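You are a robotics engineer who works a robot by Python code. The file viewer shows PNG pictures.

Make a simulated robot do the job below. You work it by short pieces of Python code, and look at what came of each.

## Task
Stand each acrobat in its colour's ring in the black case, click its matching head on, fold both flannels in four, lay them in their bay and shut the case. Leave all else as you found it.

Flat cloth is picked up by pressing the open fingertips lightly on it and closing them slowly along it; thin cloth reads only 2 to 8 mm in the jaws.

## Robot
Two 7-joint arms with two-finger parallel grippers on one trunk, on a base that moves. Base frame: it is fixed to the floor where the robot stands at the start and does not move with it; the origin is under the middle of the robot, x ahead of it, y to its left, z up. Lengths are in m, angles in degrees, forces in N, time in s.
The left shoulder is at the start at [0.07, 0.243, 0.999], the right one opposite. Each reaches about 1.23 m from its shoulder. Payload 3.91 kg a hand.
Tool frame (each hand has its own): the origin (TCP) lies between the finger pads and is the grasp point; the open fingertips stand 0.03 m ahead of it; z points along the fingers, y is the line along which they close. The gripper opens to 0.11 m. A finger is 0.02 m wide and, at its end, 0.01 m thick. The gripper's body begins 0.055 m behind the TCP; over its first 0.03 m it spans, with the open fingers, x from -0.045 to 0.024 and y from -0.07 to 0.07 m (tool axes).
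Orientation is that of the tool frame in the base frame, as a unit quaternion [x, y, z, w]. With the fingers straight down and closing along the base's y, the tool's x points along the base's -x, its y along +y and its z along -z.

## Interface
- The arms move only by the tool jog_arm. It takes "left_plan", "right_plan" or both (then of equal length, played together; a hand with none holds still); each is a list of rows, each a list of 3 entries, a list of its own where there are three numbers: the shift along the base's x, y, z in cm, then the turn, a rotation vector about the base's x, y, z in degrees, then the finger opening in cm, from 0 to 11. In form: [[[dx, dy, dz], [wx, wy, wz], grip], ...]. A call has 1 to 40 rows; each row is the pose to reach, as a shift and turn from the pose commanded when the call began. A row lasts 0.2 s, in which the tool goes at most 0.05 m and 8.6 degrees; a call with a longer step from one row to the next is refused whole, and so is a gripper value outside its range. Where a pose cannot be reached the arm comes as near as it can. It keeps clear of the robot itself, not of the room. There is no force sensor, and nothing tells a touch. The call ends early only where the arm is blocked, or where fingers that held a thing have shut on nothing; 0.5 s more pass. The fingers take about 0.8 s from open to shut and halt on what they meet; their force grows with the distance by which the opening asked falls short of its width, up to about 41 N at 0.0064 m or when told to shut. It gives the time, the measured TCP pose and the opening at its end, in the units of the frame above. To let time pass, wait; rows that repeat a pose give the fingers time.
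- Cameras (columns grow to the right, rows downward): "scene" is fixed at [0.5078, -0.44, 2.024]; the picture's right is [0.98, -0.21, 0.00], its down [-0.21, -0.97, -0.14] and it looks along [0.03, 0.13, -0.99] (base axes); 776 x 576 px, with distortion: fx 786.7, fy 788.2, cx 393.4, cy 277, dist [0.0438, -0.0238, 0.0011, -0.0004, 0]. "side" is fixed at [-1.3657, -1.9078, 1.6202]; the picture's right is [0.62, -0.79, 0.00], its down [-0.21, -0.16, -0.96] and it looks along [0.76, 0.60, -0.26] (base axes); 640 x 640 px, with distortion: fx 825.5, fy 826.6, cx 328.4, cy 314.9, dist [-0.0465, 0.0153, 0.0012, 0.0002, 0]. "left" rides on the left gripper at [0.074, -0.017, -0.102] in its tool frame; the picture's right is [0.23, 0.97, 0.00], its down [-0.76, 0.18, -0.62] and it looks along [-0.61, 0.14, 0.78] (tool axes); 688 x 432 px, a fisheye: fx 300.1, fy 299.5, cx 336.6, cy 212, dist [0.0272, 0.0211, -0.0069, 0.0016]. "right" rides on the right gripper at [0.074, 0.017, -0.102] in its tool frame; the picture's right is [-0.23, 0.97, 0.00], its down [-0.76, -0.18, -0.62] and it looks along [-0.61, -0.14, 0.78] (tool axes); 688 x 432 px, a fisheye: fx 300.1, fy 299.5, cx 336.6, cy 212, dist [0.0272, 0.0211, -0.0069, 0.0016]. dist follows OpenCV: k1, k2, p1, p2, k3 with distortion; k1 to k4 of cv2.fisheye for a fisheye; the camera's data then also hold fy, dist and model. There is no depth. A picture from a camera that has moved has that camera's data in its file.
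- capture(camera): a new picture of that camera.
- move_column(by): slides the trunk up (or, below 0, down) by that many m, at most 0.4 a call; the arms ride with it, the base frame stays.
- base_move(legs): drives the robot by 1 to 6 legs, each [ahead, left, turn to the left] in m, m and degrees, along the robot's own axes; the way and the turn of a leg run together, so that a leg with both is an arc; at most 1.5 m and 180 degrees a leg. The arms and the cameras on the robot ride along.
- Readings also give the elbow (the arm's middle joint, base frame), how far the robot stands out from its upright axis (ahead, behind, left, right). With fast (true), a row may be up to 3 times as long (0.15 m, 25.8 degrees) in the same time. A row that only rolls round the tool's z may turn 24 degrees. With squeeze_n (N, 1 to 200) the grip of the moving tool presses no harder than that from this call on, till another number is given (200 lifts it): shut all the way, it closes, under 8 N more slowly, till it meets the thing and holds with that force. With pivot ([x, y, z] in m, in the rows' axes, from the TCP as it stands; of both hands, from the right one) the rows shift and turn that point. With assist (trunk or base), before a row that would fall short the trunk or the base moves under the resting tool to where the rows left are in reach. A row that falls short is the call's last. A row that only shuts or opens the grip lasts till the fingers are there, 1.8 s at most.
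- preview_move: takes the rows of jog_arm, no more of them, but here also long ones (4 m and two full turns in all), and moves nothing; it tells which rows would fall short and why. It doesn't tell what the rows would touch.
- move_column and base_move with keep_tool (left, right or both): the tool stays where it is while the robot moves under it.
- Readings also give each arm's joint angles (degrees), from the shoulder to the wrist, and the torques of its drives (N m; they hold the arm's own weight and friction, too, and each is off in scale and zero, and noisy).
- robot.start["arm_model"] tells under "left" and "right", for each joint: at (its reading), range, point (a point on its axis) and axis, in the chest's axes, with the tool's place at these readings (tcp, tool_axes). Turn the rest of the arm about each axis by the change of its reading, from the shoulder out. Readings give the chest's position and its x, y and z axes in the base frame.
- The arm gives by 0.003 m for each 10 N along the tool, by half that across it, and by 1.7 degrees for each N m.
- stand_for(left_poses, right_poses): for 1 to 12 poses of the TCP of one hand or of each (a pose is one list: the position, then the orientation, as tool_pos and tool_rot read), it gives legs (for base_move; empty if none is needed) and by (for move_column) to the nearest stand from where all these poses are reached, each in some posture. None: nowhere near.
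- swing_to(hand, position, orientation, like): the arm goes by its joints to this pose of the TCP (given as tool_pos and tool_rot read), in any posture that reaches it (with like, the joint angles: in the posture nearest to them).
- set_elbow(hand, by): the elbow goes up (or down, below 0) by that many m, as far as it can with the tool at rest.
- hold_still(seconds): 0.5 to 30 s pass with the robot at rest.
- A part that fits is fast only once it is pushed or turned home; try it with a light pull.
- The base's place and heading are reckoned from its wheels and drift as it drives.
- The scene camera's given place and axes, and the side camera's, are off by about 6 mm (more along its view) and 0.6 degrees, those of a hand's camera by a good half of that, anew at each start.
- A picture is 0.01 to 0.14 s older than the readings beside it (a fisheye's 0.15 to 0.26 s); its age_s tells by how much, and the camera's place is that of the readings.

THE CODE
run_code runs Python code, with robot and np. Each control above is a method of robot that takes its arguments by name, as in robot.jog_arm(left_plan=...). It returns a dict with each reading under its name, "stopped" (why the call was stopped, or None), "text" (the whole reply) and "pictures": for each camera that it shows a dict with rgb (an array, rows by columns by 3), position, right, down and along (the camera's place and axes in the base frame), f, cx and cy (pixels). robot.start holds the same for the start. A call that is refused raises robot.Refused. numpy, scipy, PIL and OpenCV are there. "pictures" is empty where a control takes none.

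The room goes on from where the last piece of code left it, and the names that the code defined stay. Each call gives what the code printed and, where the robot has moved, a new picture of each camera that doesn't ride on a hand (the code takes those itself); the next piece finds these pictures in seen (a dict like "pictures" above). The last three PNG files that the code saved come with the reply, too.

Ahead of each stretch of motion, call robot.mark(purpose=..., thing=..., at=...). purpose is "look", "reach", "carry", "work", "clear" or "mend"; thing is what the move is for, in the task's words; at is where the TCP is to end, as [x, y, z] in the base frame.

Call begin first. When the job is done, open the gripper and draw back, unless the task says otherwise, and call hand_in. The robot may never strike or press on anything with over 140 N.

Request:
begin()

```text
The code runs in /workdir/runs/start0.
clock: 0.0
left_tool_pos: [0.6811, -0.0341, 1.0074]
left_tool_rot: [0.0, 1.0, 0.001, -0.001]
left_grip_width: 0.1101
left_joint angles: [86.8, 21.8, -63.3, 105.1, 93.5, -115.3, 83.3]
left_joint torques: [43.78, -2.88, 18.72, 0.64, -0.16, 0.1, 0.06]
left_elbow: [0.585, 0.413, 0.987]
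right_tool_pos: [0.4944, -0.5283, 0.9297]
right_tool_rot: [0.0, 1.0, 0.0, -0.002]
right_grip_width: 0.1101
right_joint angles: [24.2, 105.1, -16.3, 128.7, -74.2, 87.9, -146.9]
right_joint torques: [10.08, 40.99, 13.82, -6.62, -0.25, -0.09, 0.15]
right_elbow: [0.049, -0.767, 1.133]
trunk travel left (down, up): [-0.444, 0.496]
robot x, y, heading: [-0.0027, -0.0021, 0.3]
stands out: [0.73, 0.27, 0.5, 0.86]
chest position: [0.0074, -0.0036, 0.9983]
chest axes: [[1.0, 0.0, -0.0074], [0.0, 1.0, 0.0036], [0.0074, -0.0036, 1.0]]
at 0 s; pictures: scene, side
```

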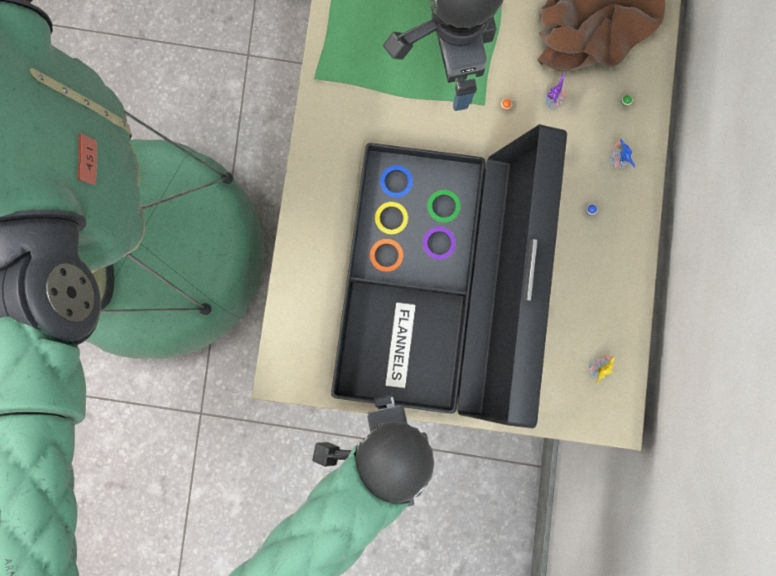

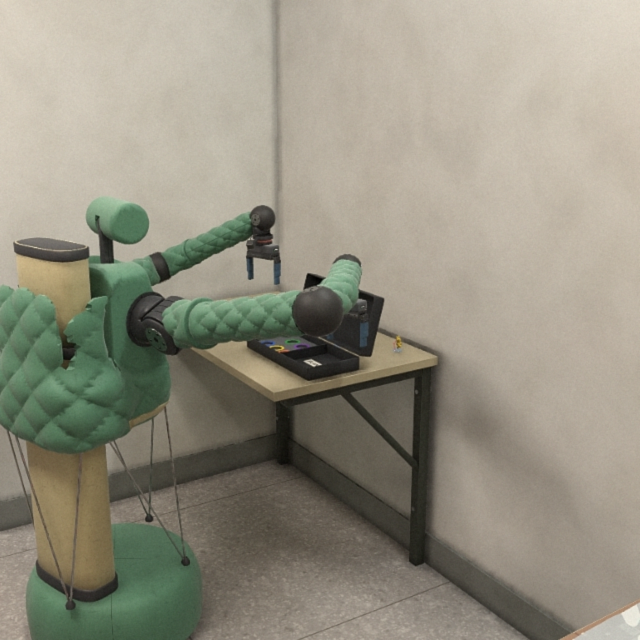

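```python
import cv2, json
from PIL import Image
print(robot.start.keys())
print(robot.start['arm_model'])
P={}
for c in ['scene','side','left','right']:
    r=robot.capture(camera=c)
    P[c]=r['pictures'][c]
    print(c,{k:v for k,v in P[c].items() if k!='rgb'})
def save(name,rgb,box=None,s=1):
    im=Image.fromarray(rgb)
    if box: im=im.crop(box)
    im=im.resize((int(im.width*s),int(im.height*s)),Image.LANCZOS)
    im.save(name)
save('l.png',P['left']['rgb'],s=2)
save('r.png',P['right']['rgb'],s=2)
save('s.png',P['scene']['rgb'],(300,0,700,460),s=3)
```

```text
dict_keys(['stopped', 'text', 'clock', 'left_tool_pos', 'left_tool_rot', 'left_grip_width', 'left_joint angles', 'left_joint torques', 'left_elbow', 'right_tool_pos', 'right_tool_rot', 'right_grip_width', 'right_joint angles', 'right_joint torques', 'right_elbow', 'trunk travel left (down, up)', 'robot x, y, heading', 'stands out', 'chest position', 'chest axes', 'pictures', 'arm_model'])
{'left': {'at': [86.77, 21.82, -63.26, 105.13, 93.55, -115.26, 83.33], 'range': [[-66.0, 170.0], [-23.0, 147.0], [-147.0, 147.0], [2.0, 144.0], [-164.0, 164.0], [-115.0, 115.0], [-172.0, 172.0]], 'point': [[0.0626, 0.1595, 0.0006], [0.0626, 0.2461, 0.0003], [0.213, 0.3064, -0.0073], [0.5772, 0.4163, -0.0088], [0.6297, 0.2785, 0.063], [0.6634, -0.0256, 0.2101], [0.6641, -0.0259, 0.1551]], 'axis': [[0.0, -1.0, 0.0036], [0.0489, 0.0036, 0.9988], [-0.9273, -0.3714, 0.0468], [0.1233, -0.4211, -0.8986], [-0.0993, 0.8957, -0.4334], [-0.9931, -0.1163, -0.0129], [-0.0137, 0.0059, 0.9999]], 'slides': [False, False, False, False, False, False, False], 'tcp': [0.666, -0.0267, 0.0201], 'tool_axes': [[-0.9999, -0.0002, -0.0137], [-0.0002, 1.0, -0.0059], [0.0137, -0.0059, -0.9999]]}, 'right': {'at': [24.17, 105.11, -16.29, 128.67, -74.22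, 87.88, -146.86], 'range': [[-66.0, 170.0], [-23.0, 147.0], [-147.0, 147.0], [2.0, 144.0], [-164.0, 164.0], [-115.0, 115.0], [-172.0, 172.0]], 'point': [[0.0626, -0.1522, 0.0018], [0.0626, -0.2389, 0.0021], [0.0449, -0.3953, 0.0411], [0.0405, -0.7632, 0.1378], [0.1939, -0.7056, 0.1435], [0.4781, -0.5202, 0.1332], [0.4788, -0.5206, 0.0782]], 'axis': [[0.0, -1.0, 0.0036], [-0.9092, -0.0015, -0.4163], [-0.1085, -0.9646, 0.2405], [-0.1306, 0.2536, 0.9584], [0.8372, 0.5461, -0.0304], [-0.5466, 0.8373, -0.0123], [0.0122, -0.0068, -0.9999]], 'slides': [False, False, False, False, False, False, False], 'tcp': [0.4804, -0.5215, -0.0568], 'tool_axes': [[-0.9999, 0.0, -0.0122], [0.0001, 1.0, -0.0068], [0.0122, -0.0068, -0.9999]]}}
scene {'position': array([ 0.5078, -0.44  ,  2.024 ]), 'right': array([ 0.9778, -0.2095,  0.    ]), 'down': array([-0.2076, -0.9686, -0.1365]), 'along': array([ 0.0286,  0.1335, -0.9906]), 'f': 786.7, 'cx': 393.4, 'cy': 277.0, 'fy': 788.2, 'dist': array([ 0.0438, -0.0238,  0.0011, -0.0004,  0.    ]), 'model': 'radial', 'age_s': 0.039}
side {'position': array([-1.3657, -1.9078,  1.6202]), 'right': array([ 0.6171, -0.7869,  0.    ]), 'down': array([-0.2076, -0.1628, -0.9646]), 'along': array([ 0.759 ,  0.5952, -0.2638]), 'f': 825.5, 'cx': 328.4, 'cy': 314.9, 'fy': 826.6, 'dist': array([-0.0465,  0.0153,  0.0012,  0.0002,  0.    ]), 'model': 'radial', 'age_s': 0.086}
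left {'position': array([ 0.6068, -0.0516,  1.1086]), 'right': array([-0.228 ,  0.9737,  0.002 ]), 'down': array([0.7619, 0.1772, 0.623 ]), 'along': array([ 0.6063,  0.1436, -0.7823]), 'f': 300.1, 'cx': 336.6, 'cy': 212.0, 'fy': 299.5, 'dist': array([ 0.0272,  0.0211, -0.0069,  0.0016]), 'model': 'fisheye', 'age_s': 0.197}
right {'position': array([ 0.4205, -0.5116,  1.0315]), 'right': array([2.266e-01, 9.739e-01, 5.000e-04]), 'down': array([ 0.7633, -0.1779,  0.6211]), 'along': array([ 0.605 , -0.1403, -0.7838]), 'f': 300.1, 'cx': 336.6, 'cy': 212.0, 'fy': 299.5, 'dist': array([ 0.0272,  0.0211, -0.0069,  0.0016]), 'model': 'fisheye', 'age_s': 0.2}
at 0 s; pictures: l.png, r.png, s.png
```

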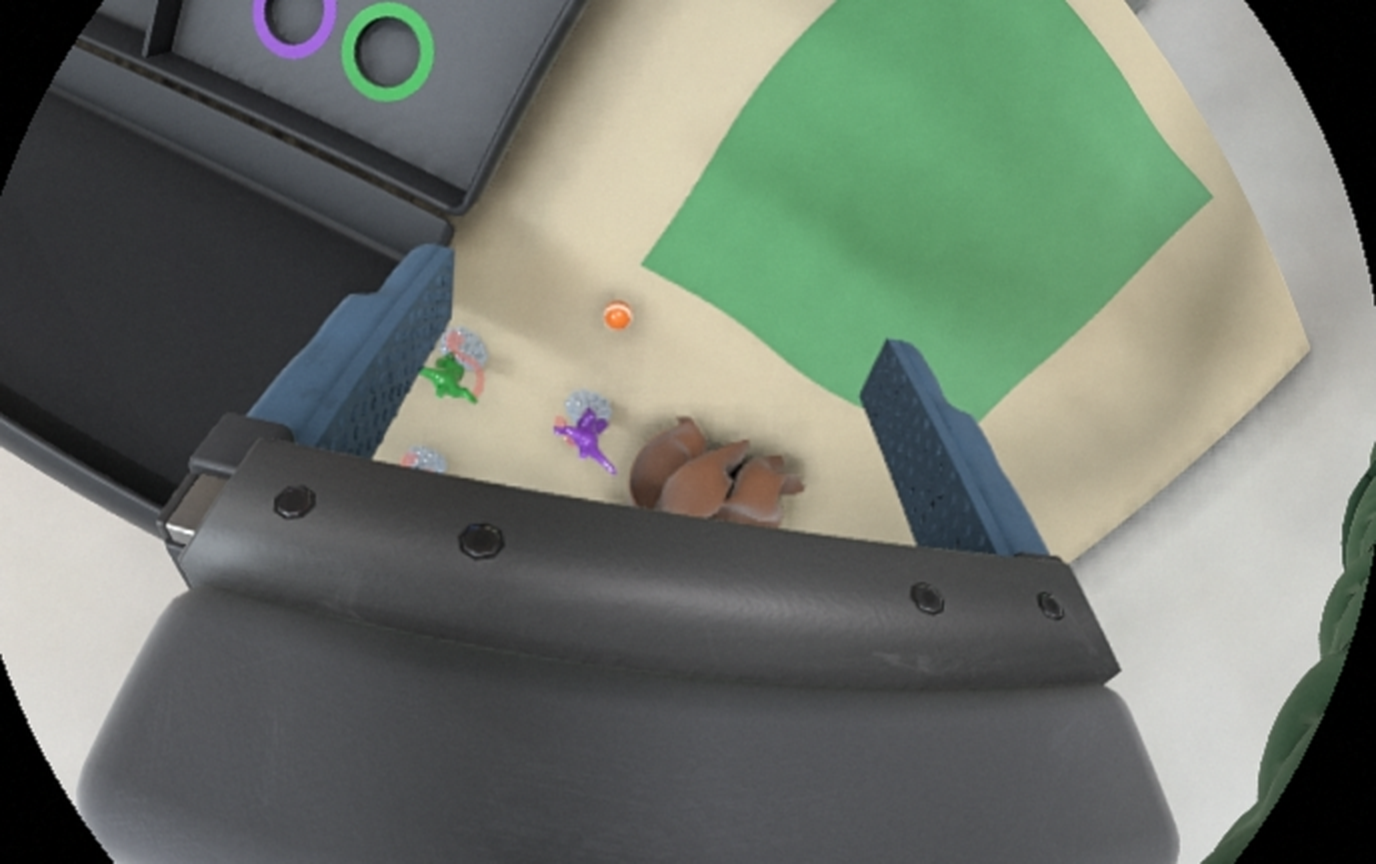

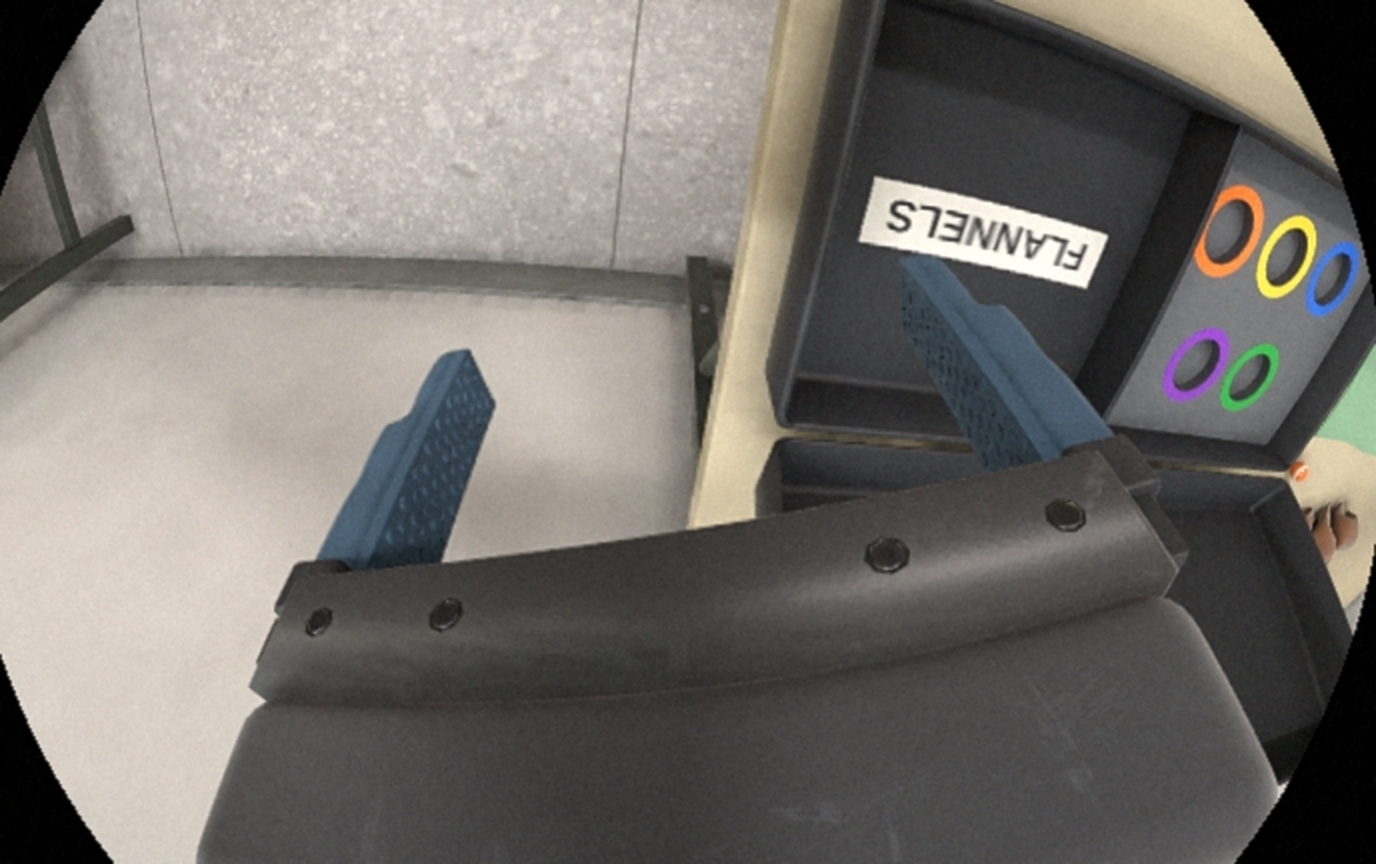

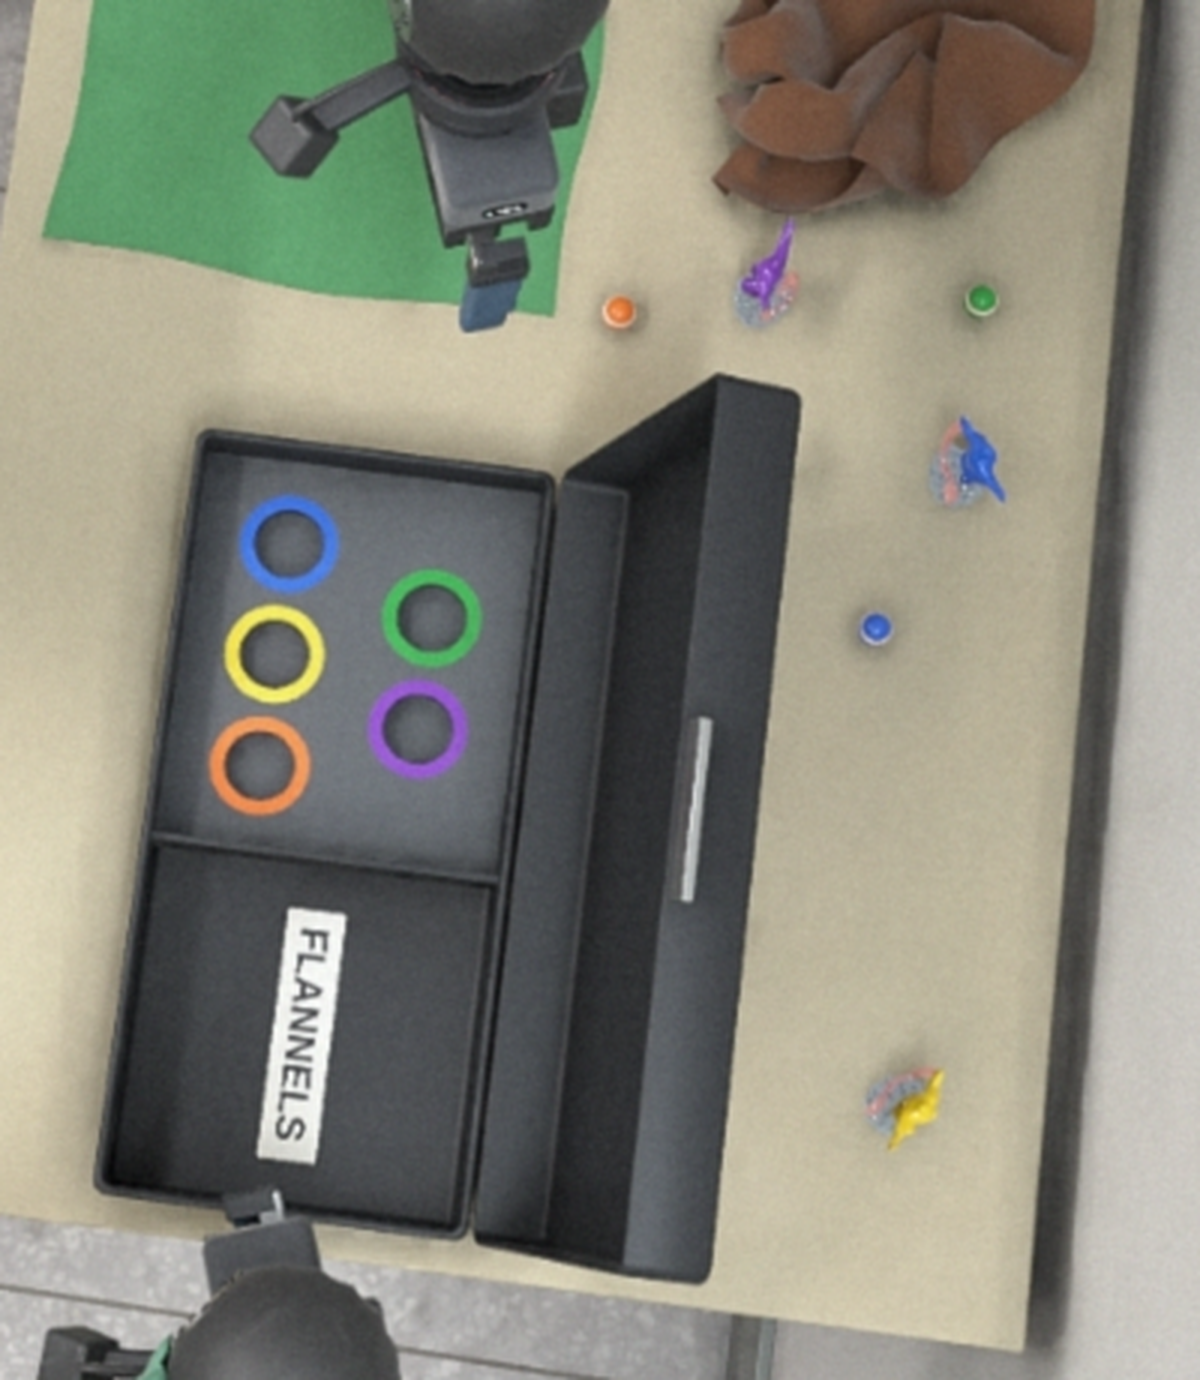

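```python
from scipy.spatial.transform import Rotation as R
def Kof(p): return np.array([[p['f'],0,p['cx']],[0,p['fy'],p['cy']],[0,0,1.]])
def Rc(p): return np.stack([p['right'],p['down'],p['along']],1)
def ray(p,uv):
    uv=np.array(uv,float).reshape(-1,1,2)
    if p['model']=='fisheye':
        n=cv2.fisheye.undistortPoints(uv,Kof(p),np.array(p['dist'],float))
    else:
        n=cv2.undistortPoints(uv,Kof(p),np.array(p['dist'],float))
    n=n.reshape(-1,2)
    d=np.c_[n,np.ones(len(n))]@Rc(p).T
    d/=np.linalg.norm(d,axis=1,keepdims=True)
    return d.squeeze()
def onz(p,uv,z):
    d=ray(p,uv); o=np.array(p['position'])
    t=(z-o[2])/d[...,2]
    return o+d*t[...,None]
def proj(p,X):
    X=np.array(X,float).reshape(-1,3)
    c=(X-p['position'])@np.linalg.inv(Rc(p)).T
    if p['model']=='fisheye':
        r=np.hypot(c[:,0],c[:,1]); th=np.arctan2(r,c[:,2]); k=p['dist']
        td=th*(1+k[0]*th**2+k[1]*th**4+k[2]*th**6+k[3]*th**8)
        s=td/np.maximum(r,1e-12)
        return np.c_[p['f']*c[:,0]*s+p['cx'],p['fy']*c[:,1]*s+p['cy']].squeeze()
    uv,_=cv2.projectPoints(c.reshape(-1,1,3),np.zeros(3),np.zeros(3),Kof(p),np.array(p['dist'],float))
    return uv.reshape(-1,2).squeeze()
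def tri(obs):
    A=np.zeros((3,3));b=np.zeros(3)
    for p,uv in obs:
        d=ray(p,uv);M=np.eye(3)-np.outer(d,d);A+=M;b+=M@p['position']
    X=np.linalg.solve(A,b)
    return X,[np.round(proj(p,X)-uv,1) for p,uv in obs]
np.set_printoptions(precision=4,suppress=True,linewidth=160)
P0=dict(P)
def S(u,v): return (300+(u+.5)/3-.5,(v+.5)/3-.5)
def H(u,v): return ((u+.5)/2-.5,(v+.5)/2-.5)
print('green ring',tri([(P['scene'],S(432,618)),(P['left'],H(388,52)),(P['right'],H(1249,376))]))
print('purple ring',tri([(P['scene'],S(418,729)),(P['left'],H(294,15)),(P['right'],H(1197,364))]))
print('orange ring',tri([(P['scene'],S(260,765)),(P['right'],H(1229,230))]))
print('orange head',tri([(P['scene'],S(620,311)),(P['left'],H(618,316)),(P['right'],H(1298,471))]))
print('flannel corner',tri([(P['scene'],S(555,316)),(P['left'],H(641,265))]))
print('label',tri([(P['scene'],S(346,913)),(P['right'],H(1088,289))]),tri([(P['scene'],S(258,1158)),(P['right'],H(875,177))]))
print('table corner',tri([(P['scene'],(641,450)),(P['side'],(438,357))]),tri([(P['scene'],(253,398)),(P['side'],(276,393))]))
save('side.png',P['side']['rgb'],(180,230,460,420),s=5)
save('s1.png',P['scene']['rgb'],(480,50,680,250),s=6)
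save('l1.png',P['left']['rgb'],(180,130,420,280),s=6)
```

```text
green ring (array([ 0.6455, -0.1856,  0.7995]), [array([0.9, 3.4]), array([3.4, 0.4]), array([2.5, 0.4])])
purple ring (array([ 0.6265, -0.2417,  0.8003]), [array([1.6, 2.8]), array([ 3.2, -1.6]), array([2.5, 1. ])])
orange ring (array([ 0.5421, -0.2378,  0.7917]), [array([1.5, 0.4]), array([ 1.2, -1.9])])
orange head (array([ 0.7837, -0.0394,  0.7856]), [array([0.8, 4.3]), array([4. , 1.6]), array([1.3, 0.1])])
flannel corner (array([ 0.7423, -0.036 ,  0.8033]), [array([-1.5,  2.1]), array([1.5, 3.3])])
label (array([ 0.5707, -0.3244,  0.7835]), [array([1.9, 1.1]), array([ 2.2, -2.5])]) (array([ 0.4982, -0.4398,  0.784 ]), [array([1.7, 1.3]), array([ 2.6, -2.7])])
table corner (array([ 0.8603, -0.6146,  0.7812]), [array([0.1, 0.1]), array([-0.1,  0. ])]) (array([ 0.2914, -0.4141,  0.7797]), [array([1.2, 1. ]), array([-0.8, -0.1])])
at 0 s; pictures: side.png, s1.png, l1.png
```

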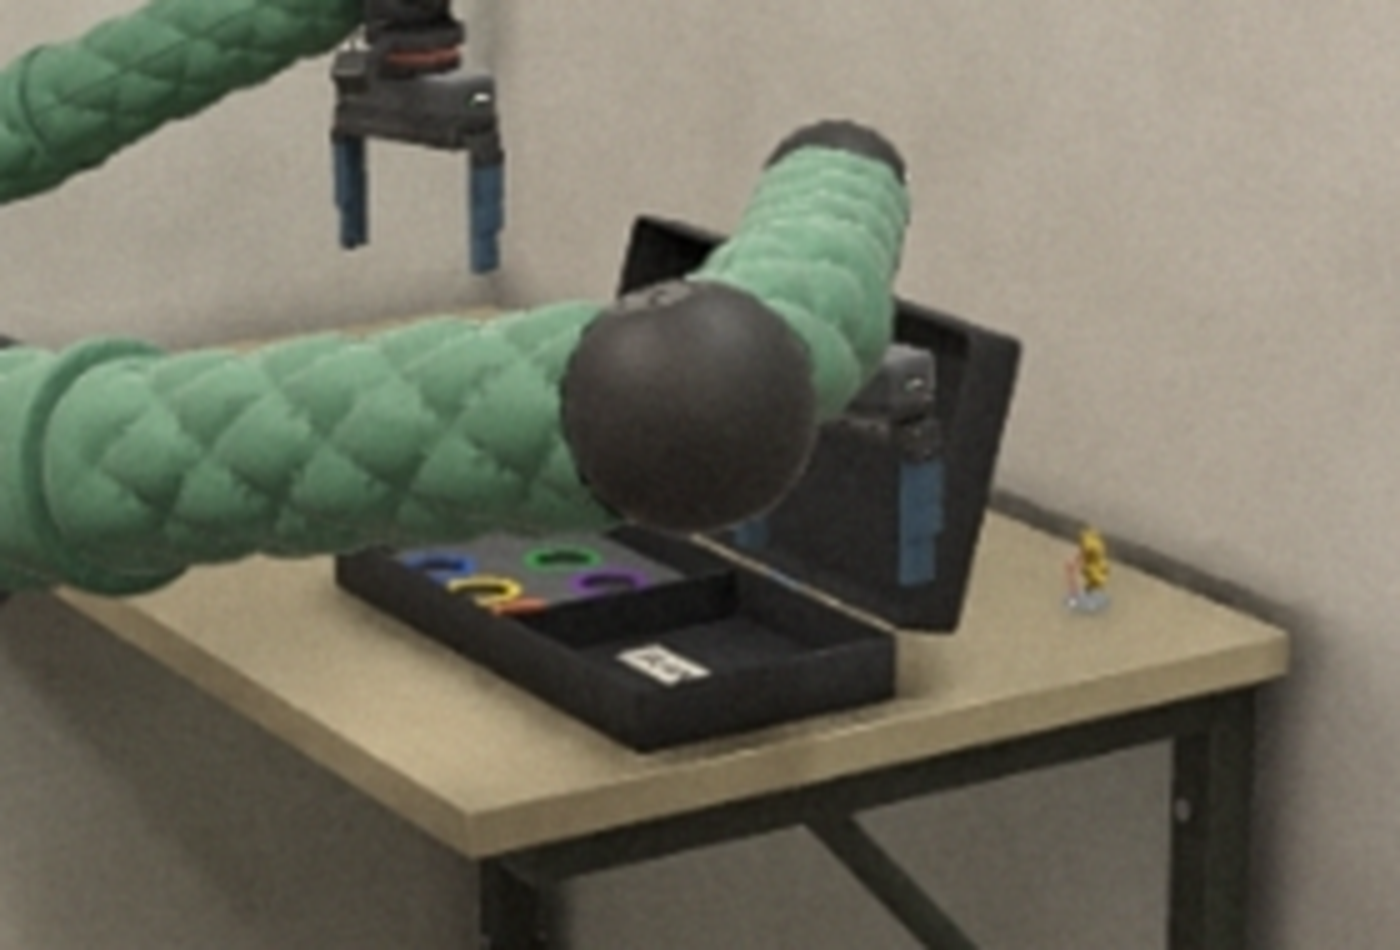

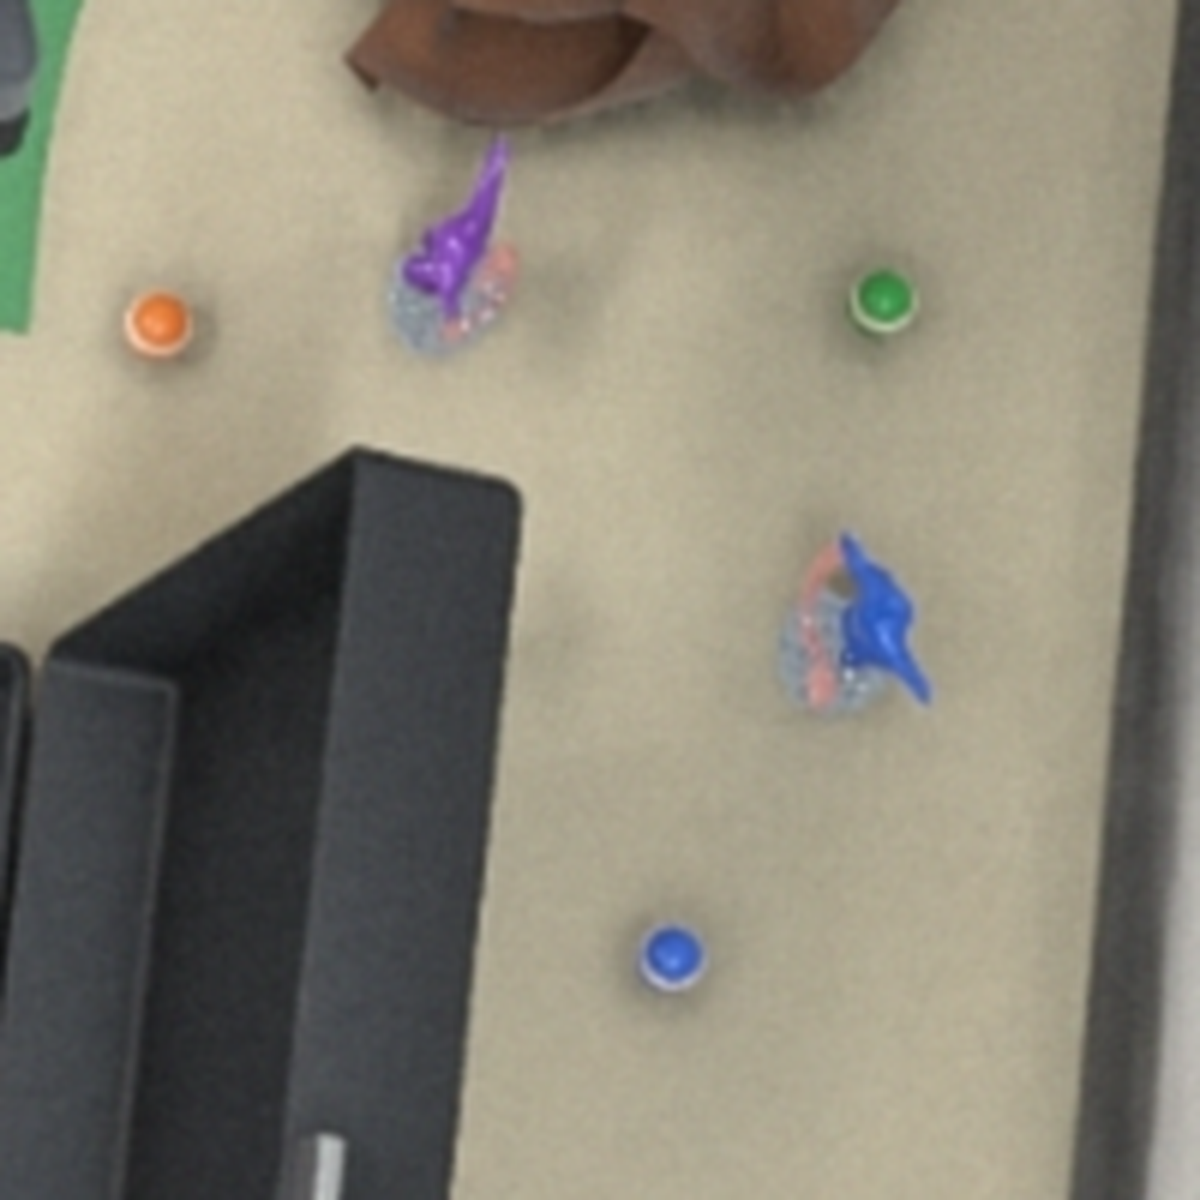

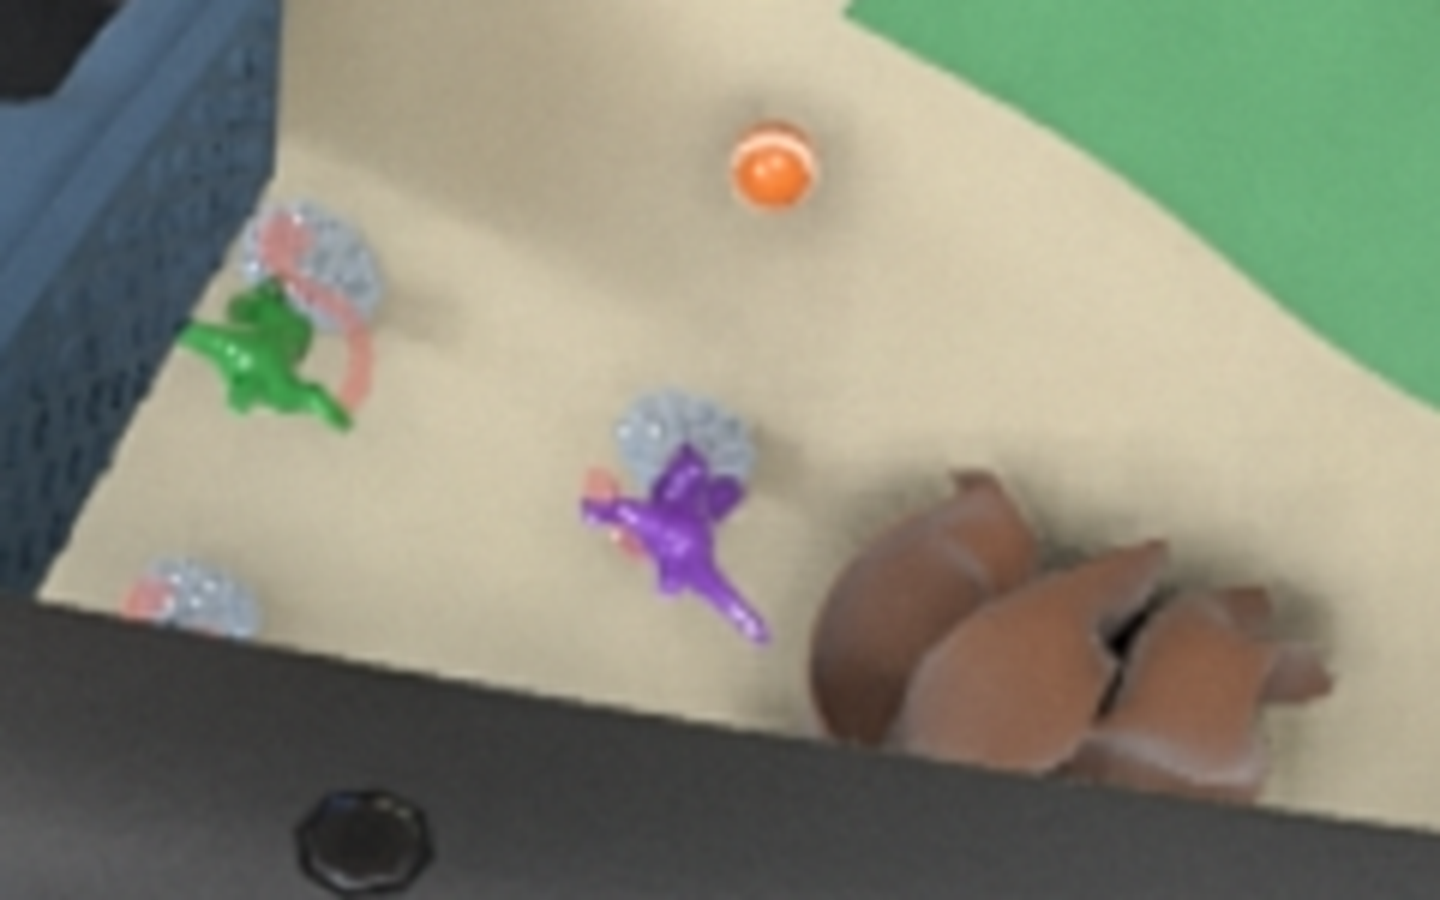

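```python
from PIL import ImageDraw
def topdown(p,z,x0,x1,y0,y1,res=0.001,grid=0.05,name=None):
    # image: up = +x, left = +y
    xs=np.arange(x1,x0,-res); ys=np.arange(y1,y0,-res)
    X,Y=np.meshgrid(xs,ys,indexing='ij')
    pts=np.c_[X.ravel(),Y.ravel(),np.full(X.size,z)]
    c=(pts-p['position'])@np.linalg.inv(Rc(p)).T
    if p['model']=='fisheye': uv=proj(p,pts)
    else:
        x=c[:,0]/c[:,2];y=c[:,1]/c[:,2];k=p['dist'];r2=x*x+y*y
        f=1+k[0]*r2+k[1]*r2*r2
        uv=np.c_[p['f']*(x*f+2*k[2]*x*y+k[3]*(r2+2*x*x))+p['cx'],p['fy']*(y*f+k[2]*(r2+2*y*y)+2*k[3]*x*y)+p['cy']]
    uv=uv.reshape(X.shape+(2,)).astype(np.float32)
    im=cv2.remap(p['rgb'],uv[...,0],uv[...,1],cv2.INTER_CUBIC)
    raw=im.copy()
    im=Image.fromarray(im);d=ImageDraw.Draw(im,'RGBA')
    if grid:
        for gx in np.arange(np.ceil(x0/grid)*grid,x1,grid):
            v=(x1-gx)/res; d.line([(0,v),(im.width,v)],fill=(0,255,255,70)); d.text((2,v),'%.3f'%gx,fill=(255,0,0,255))
        for gy in np.arange(np.ceil(y0/grid)*grid,y1,grid):
            u=(y1-gy)/res; d.line([(u,0),(u,im.height)],fill=(0,255,255,70)); d.text((u+2,2),'%.3f'%gy,fill=(255,0,0,255))
    if name: im.save(name)
    return raw
topdown(P['scene'],0.78,0.25,1.15,-0.7,0.55,name='a.png')
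topdown(P['left'],0.78,0.25,1.15,-0.7,0.55,name='b.png')
def SD(u,v): return (180+(u+.5)/5-.5,230+(v+.5)/5-.5)
print('lid top R back',tri([(P['scene'],S(708,1281)),(P['side'],SD(1020,342))]))
print('lid top R front',tri([(P['scene'],S(625,1268)),(P['side'],SD(970,325))]))
print('lid top L front',tri([(P['scene'],S(718,375)),(P['side'],SD(640,217))]))
print('case front R top',tri([(P['scene'],S(96,1187)),(P['side'],SD(643,705))]))
print('case back R top',tri([(P['scene'],S(468,1235)),(P['side'],SD(893,640))]))
print('case front L top',tri([(P['scene'],S(200,432)),(P['side'],SD(337,553))]))
print('yellow base',tri([(P['scene'],S(893,1104)),(P['side'],SD(1086,602))]))
print('yellow top',tri([(P['scene'],S(925,1110)),(P['side'],SD(1092,530))]))
```

```text
lid top R back (array([ 0.6732, -0.5265,  1.0023]), [array([-1.1, -1. ]), array([ 0.6, -0.1])])
lid top R front (array([ 0.6381, -0.5131,  1.0177]), [array([-1. , -0.8]), array([ 0.5, -0.1])])
lid top L front (array([ 0.769 , -0.1439,  1.0119]), [array([-0.4, -0.3]), array([0.2, 0. ])])
case front R top (array([ 0.4141, -0.4351,  0.8183]), [array([0.5, 0.4]), array([-0.3, -0. ])])
case back R top (array([ 0.5895, -0.4943,  0.8253]), [array([-1.4, -1.2]), array([ 0.9, -0.1])])
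case front L top (array([ 0.5467, -0.0592,  0.8092]), [array([0.8, 0.7]), array([-0.5, -0.1])])
yellow base (array([ 0.8241, -0.4787,  0.7875]), [array([-0.1, -0.1]), array([ 0.1, -0. ])])
yellow top (array([ 0.8253, -0.4824,  0.8377]), [array([-0.7, -0.5]), array([ 0.4, -0.1])])
at 0 s; pictures: a.png, b.png
```

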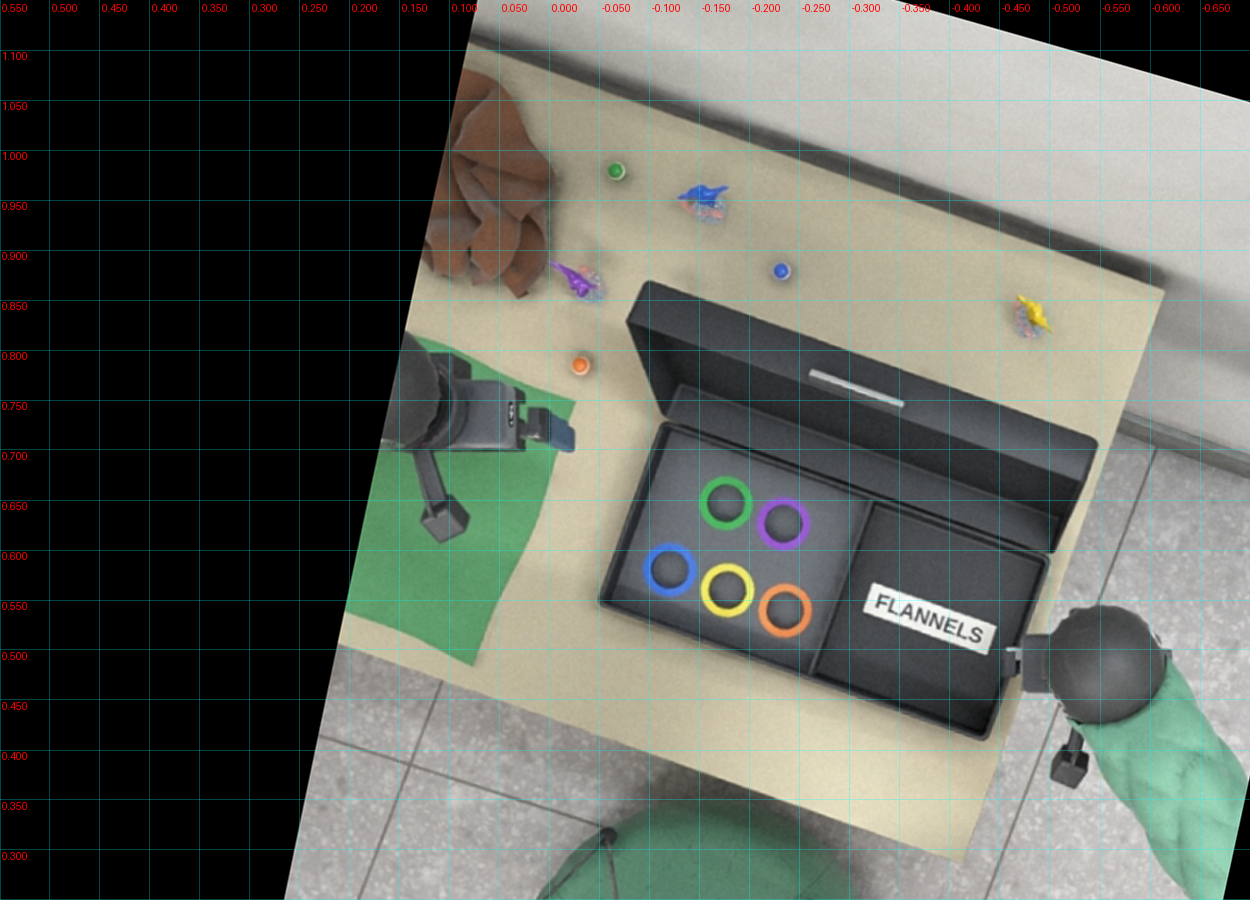

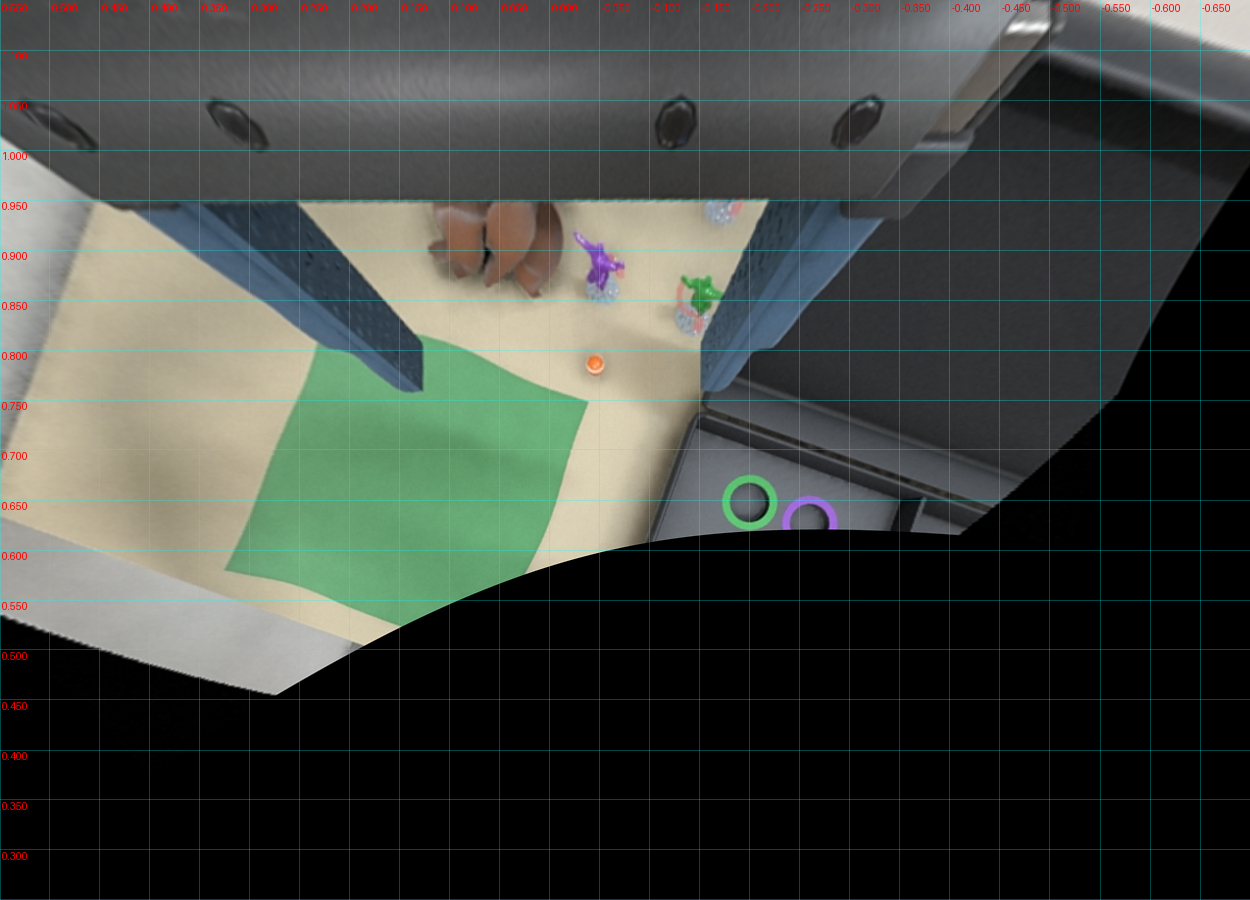

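```python
TH=np.radians(-19.4)
U=np.array([np.cos(TH),np.sin(TH),0]);V=np.array([-np.sin(TH),np.cos(TH),0]);Z=np.array([0,0,1.])
def uvz(X): X=np.array(X);return np.stack([X@U,X@V,X@Z],-1)
def W(u,v,z): return u*U+v*V+z*Z
LOG=[]
state={}
def upd(r):
    for k,v in r.items():
        if k not in('pictures','text'): state[k]=v
    return r
upd(robot.start)
def cap(c,tag=None):
    r=robot.capture(camera=c);upd(r);p=r['pictures'][c]
    p=dict(p);p['cam']=c;p['tag']=tag
    if c in('left','right'):
        p['tp']=np.array(state[c+'_tool_pos']);p['tq']=np.array(state[c+'_tool_rot']);p['grip']=state[c+'_grip_width'];p['q']=state[c+'_joint angles']
    LOG.append(p);p['i']=len(LOG)-1
    return p
for c in ['scene','side','left','right']: cap(c,'start')
r=robot.capture(camera='left');print(r.keys());print(r['text'])
robot.mark(purpose='reach',thing='acrobats behind the lid',at=[0.681,-0.034,1.307])
r=upd(robot.move_column(by=0.3));print(r['text'])
a=cap('left','up');b=cap('right','up')
save('l.png',a['rgb'],s=2);save('r.png',b['rgb'],s=2)
```

```text
dict_keys(['stopped', 'text', 'taken', 'pictures'])
taken
clock: 4.3
left_tool_pos: [0.6815, -0.034, 1.3069]
left_tool_rot: [0.0, 1.0, 0.002, -0.001]
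left_grip_width: 0.1101
left_joint angles: [86.7, 21.9, -63.2, 105.4, 93.7, -115.4, 83.5]
left_joint torques: [44.83, -2.55, 19.07, 0.89, -0.04, -0.11, 0.21]
left_elbow: [0.584, 0.414, 1.286]
right_tool_pos: [0.4947, -0.5284, 1.229]
right_tool_rot: [0.0, 1.0, 0.001, -0.002]
right_grip_width: 0.1101
right_joint angles: [24.6, 105.3, -16.8, 129.0, -74.1, 87.7, -146.8]
right_joint torques: [10.37, 41.23, 13.86, -6.81, -0.03, -0.15, 0.11]
right_elbow: [0.047, -0.767, 1.434]
trunk travel left (down, up): [-0.744, 0.196]
robot x, y, heading: [-0.0027, -0.0021, 0.3]
stands out: [0.73, 0.27, 0.5, 0.87]
chest position: [0.01, -0.0049, 1.2982]
chest axes: [[1.0, 0.0, -0.0077], [0.0, 1.0, 0.0038], [0.0077, -0.0038, 1.0]]
at 4 s; pictures: scene, side, l.png, r.png
```

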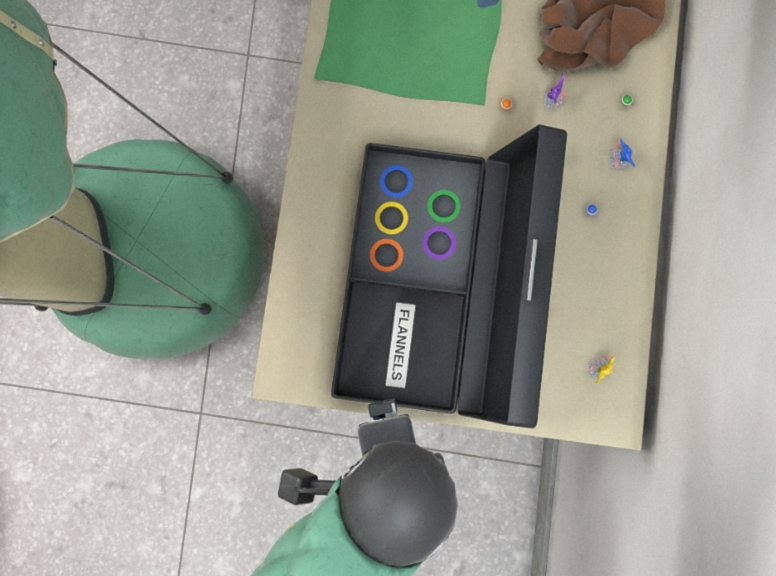

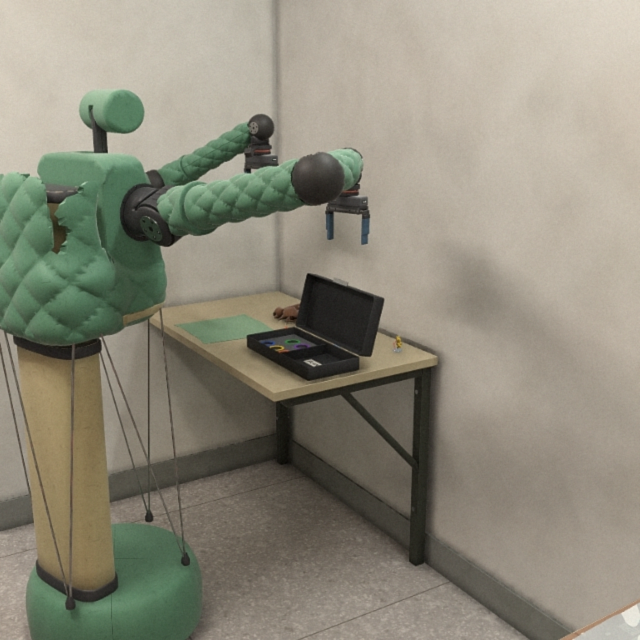

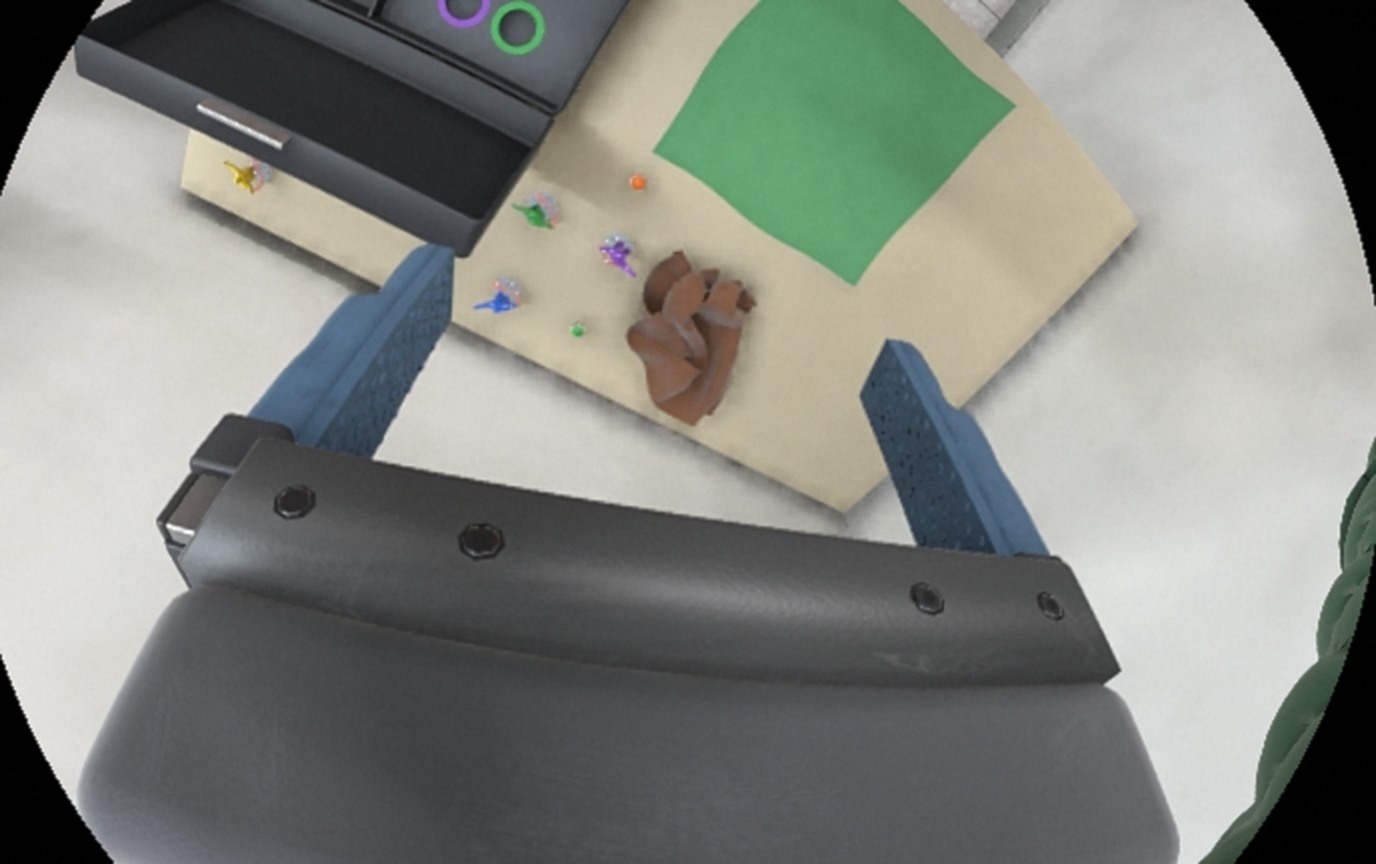

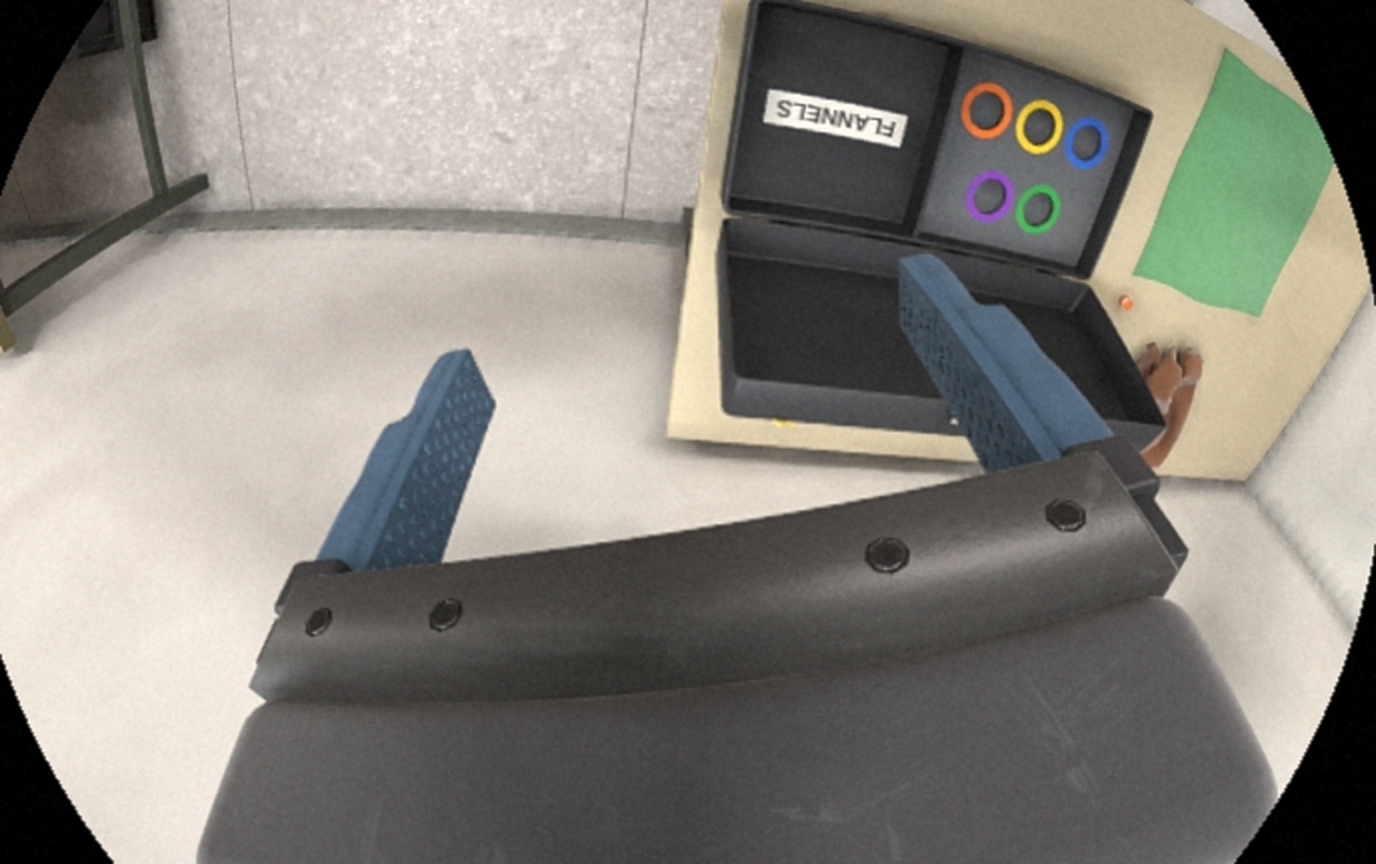

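```python
from scipy.spatial.transform import Slerp
from scipy.interpolate import PchipInterpolator
R0=R.from_quat([0,1,0,0])
def ori(yaw,tilt=0,tiltdir=None):
    """fingers down, yaw about base z. tilt: fingers lean toward the horizontal direction tiltdir (default: away from camera)"""
    r=R.from_euler('z',yaw,degrees=True)*R0
    if tilt:
        d=np.array(tiltdir,float) if tiltdir is not None else -r.apply([1,0,0])
        d=d/np.linalg.norm(d)
        ax=np.cross([0,0,-1],d)
        r=R.from_rotvec(ax*np.radians(tilt))*r
    return r
CMD={}
def sync(h):
    CMD[h]=[np.array(state[h+'_tool_pos'],float),R.from_quat(state[h+'_tool_rot']),CMD[h][2] if h in CMD else 11.0]
sync('left');sync('right')
def build(h,wps,v=0.04,w=7.0,n=None,ease=True):
    """wps: list of (pos,rot,grip[,speed]); None keeps. Smooth rows through the waypoints."""
    p0,r0,g0=CMD[h]
    ps=[p0];rs=[r0];gs=[g0];T=[0.]
    for wp in wps:
        p=ps[-1] if wp[0] is None else np.array(wp[0],float)
        r=rs[-1] if wp[1] is None else wp[1]
        g=gs[-1] if wp[2] is None else wp[2]
        vv=wp[3] if len(wp)>3 else v
        t=max(np.linalg.norm(p-ps[-1])/vv,np.degrees((r*rs[-1].inv()).magnitude())/w,abs(g-gs[-1])/2.7,0.7)
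        ps.append(p);rs.append(r);gs.append(g);T.append(T[-1]+t)
    T=np.array(T);ps=np.array(ps)
    f=PchipInterpolator(T,ps,axis=0) if len(T)>2 else (lambda t: ps[0]+np.outer(t/T[-1],ps[1]-ps[0]))
    sl=Slerp(T,R.concatenate(rs))
    N=n or int(np.ceil(T[-1]+(1 if ease and T[-1]>2 else 0)))
    while True:
        if ease and N>3:
            wt=np.ones(N);wt[0]=wt[-1]=0.5
        else: wt=np.ones(N)
        t=np.cumsum(wt)/wt.sum()*T[-1];t[-1]=T[-1]
        pp=f(t);rr=sl(t);gg=np.interp(t,T,gs)
        ap=np.vstack([p0,pp]);ar=R.concatenate([r0,rr])
        if np.linalg.norm(np.diff(ap,axis=0),axis=1).max()<0.0495 and np.degrees((ar[1:]*ar[:-1].inv()).magnitude()).max()<8.4: break
        if n: raise Exception('n too small')
        N+=1
    return [(pp[i],rr[i],float(gg[i])) for i in range(N)]
def torows(h,path):
    p0,r0,g0=CMD[h]
    return [[[float(x) for x in (p-p0)*100],[float(x) for x in np.degrees((r*r0.inv()).as_rotvec())],float(np.clip(g,0,11))] for p,r,g in path]
def brief(hs=('left','right')):
    for h in hs:
        e=np.array(state[h+'_tool_pos'])-CMD[h][0]
        er=np.degrees((R.from_quat(state[h+'_tool_rot'])*CMD[h][1].inv()).as_rotvec())
        print(h,'pos',state[h+'_tool_pos'],'uvz',uvz(state[h+'_tool_pos']),'err mm',np.round(e*1000,1),'deg',np.round(er,1),'grip',state[h+'_grip_width'])
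        print('   q',state[h+'_joint angles'],'elbow uvz',uvz(state[h+'_elbow']),'tau',state[h+'_joint torques'])
def play(paths,preview=False,quiet=False,**kw):
    n=max(len(p) for p in paths.values())
    paths={h:p+[p[-1]]*(n-len(p)) for h,p in paths.items()}
    if preview:
        r=robot.preview_move(**{h+'_plan':torows(h,p[:40]) for h,p in paths.items()});print(r['text']);return r
    for s in range(0,n,40):
        r=upd(robot.jog_arm(**{h+'_plan':torows(h,p[s:s+40]) for h,p in paths.items()},**kw))
        for h,p in paths.items(): CMD[h]=list(p[s:s+40][-1])
        if r['stopped']:
            print('STOPPED',r['stopped']);print(r['text'])
            for h in paths: sync(h)
            break
    if not quiet: brief(tuple(paths))
    return r
def go(h,wps,v=0.04,w=7.0,preview=False,quiet=False,ease=True,**kw):
    return play({h:build(h,wps,v,w,ease=ease)},preview=preview,quiet=quiet,**kw)
def go2(L,Rr,v=0.04,w=7.0,preview=False,quiet=False,**kw):
    a=build('left',L,v,w);b=build('right',Rr,v,w);n=max(len(a),len(b))
    return play({'left':build('left',L,v,w,n=n),'right':build('right',Rr,v,w,n=n)},preview=preview,quiet=quiet,**kw)
wp=[(W(0.86,0.235,1.12),ori(-109.4,18),6.0)]
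go('left',wp,preview=True)
```

```text
every row is in reach
at 4 s; pictures: scene, side
```

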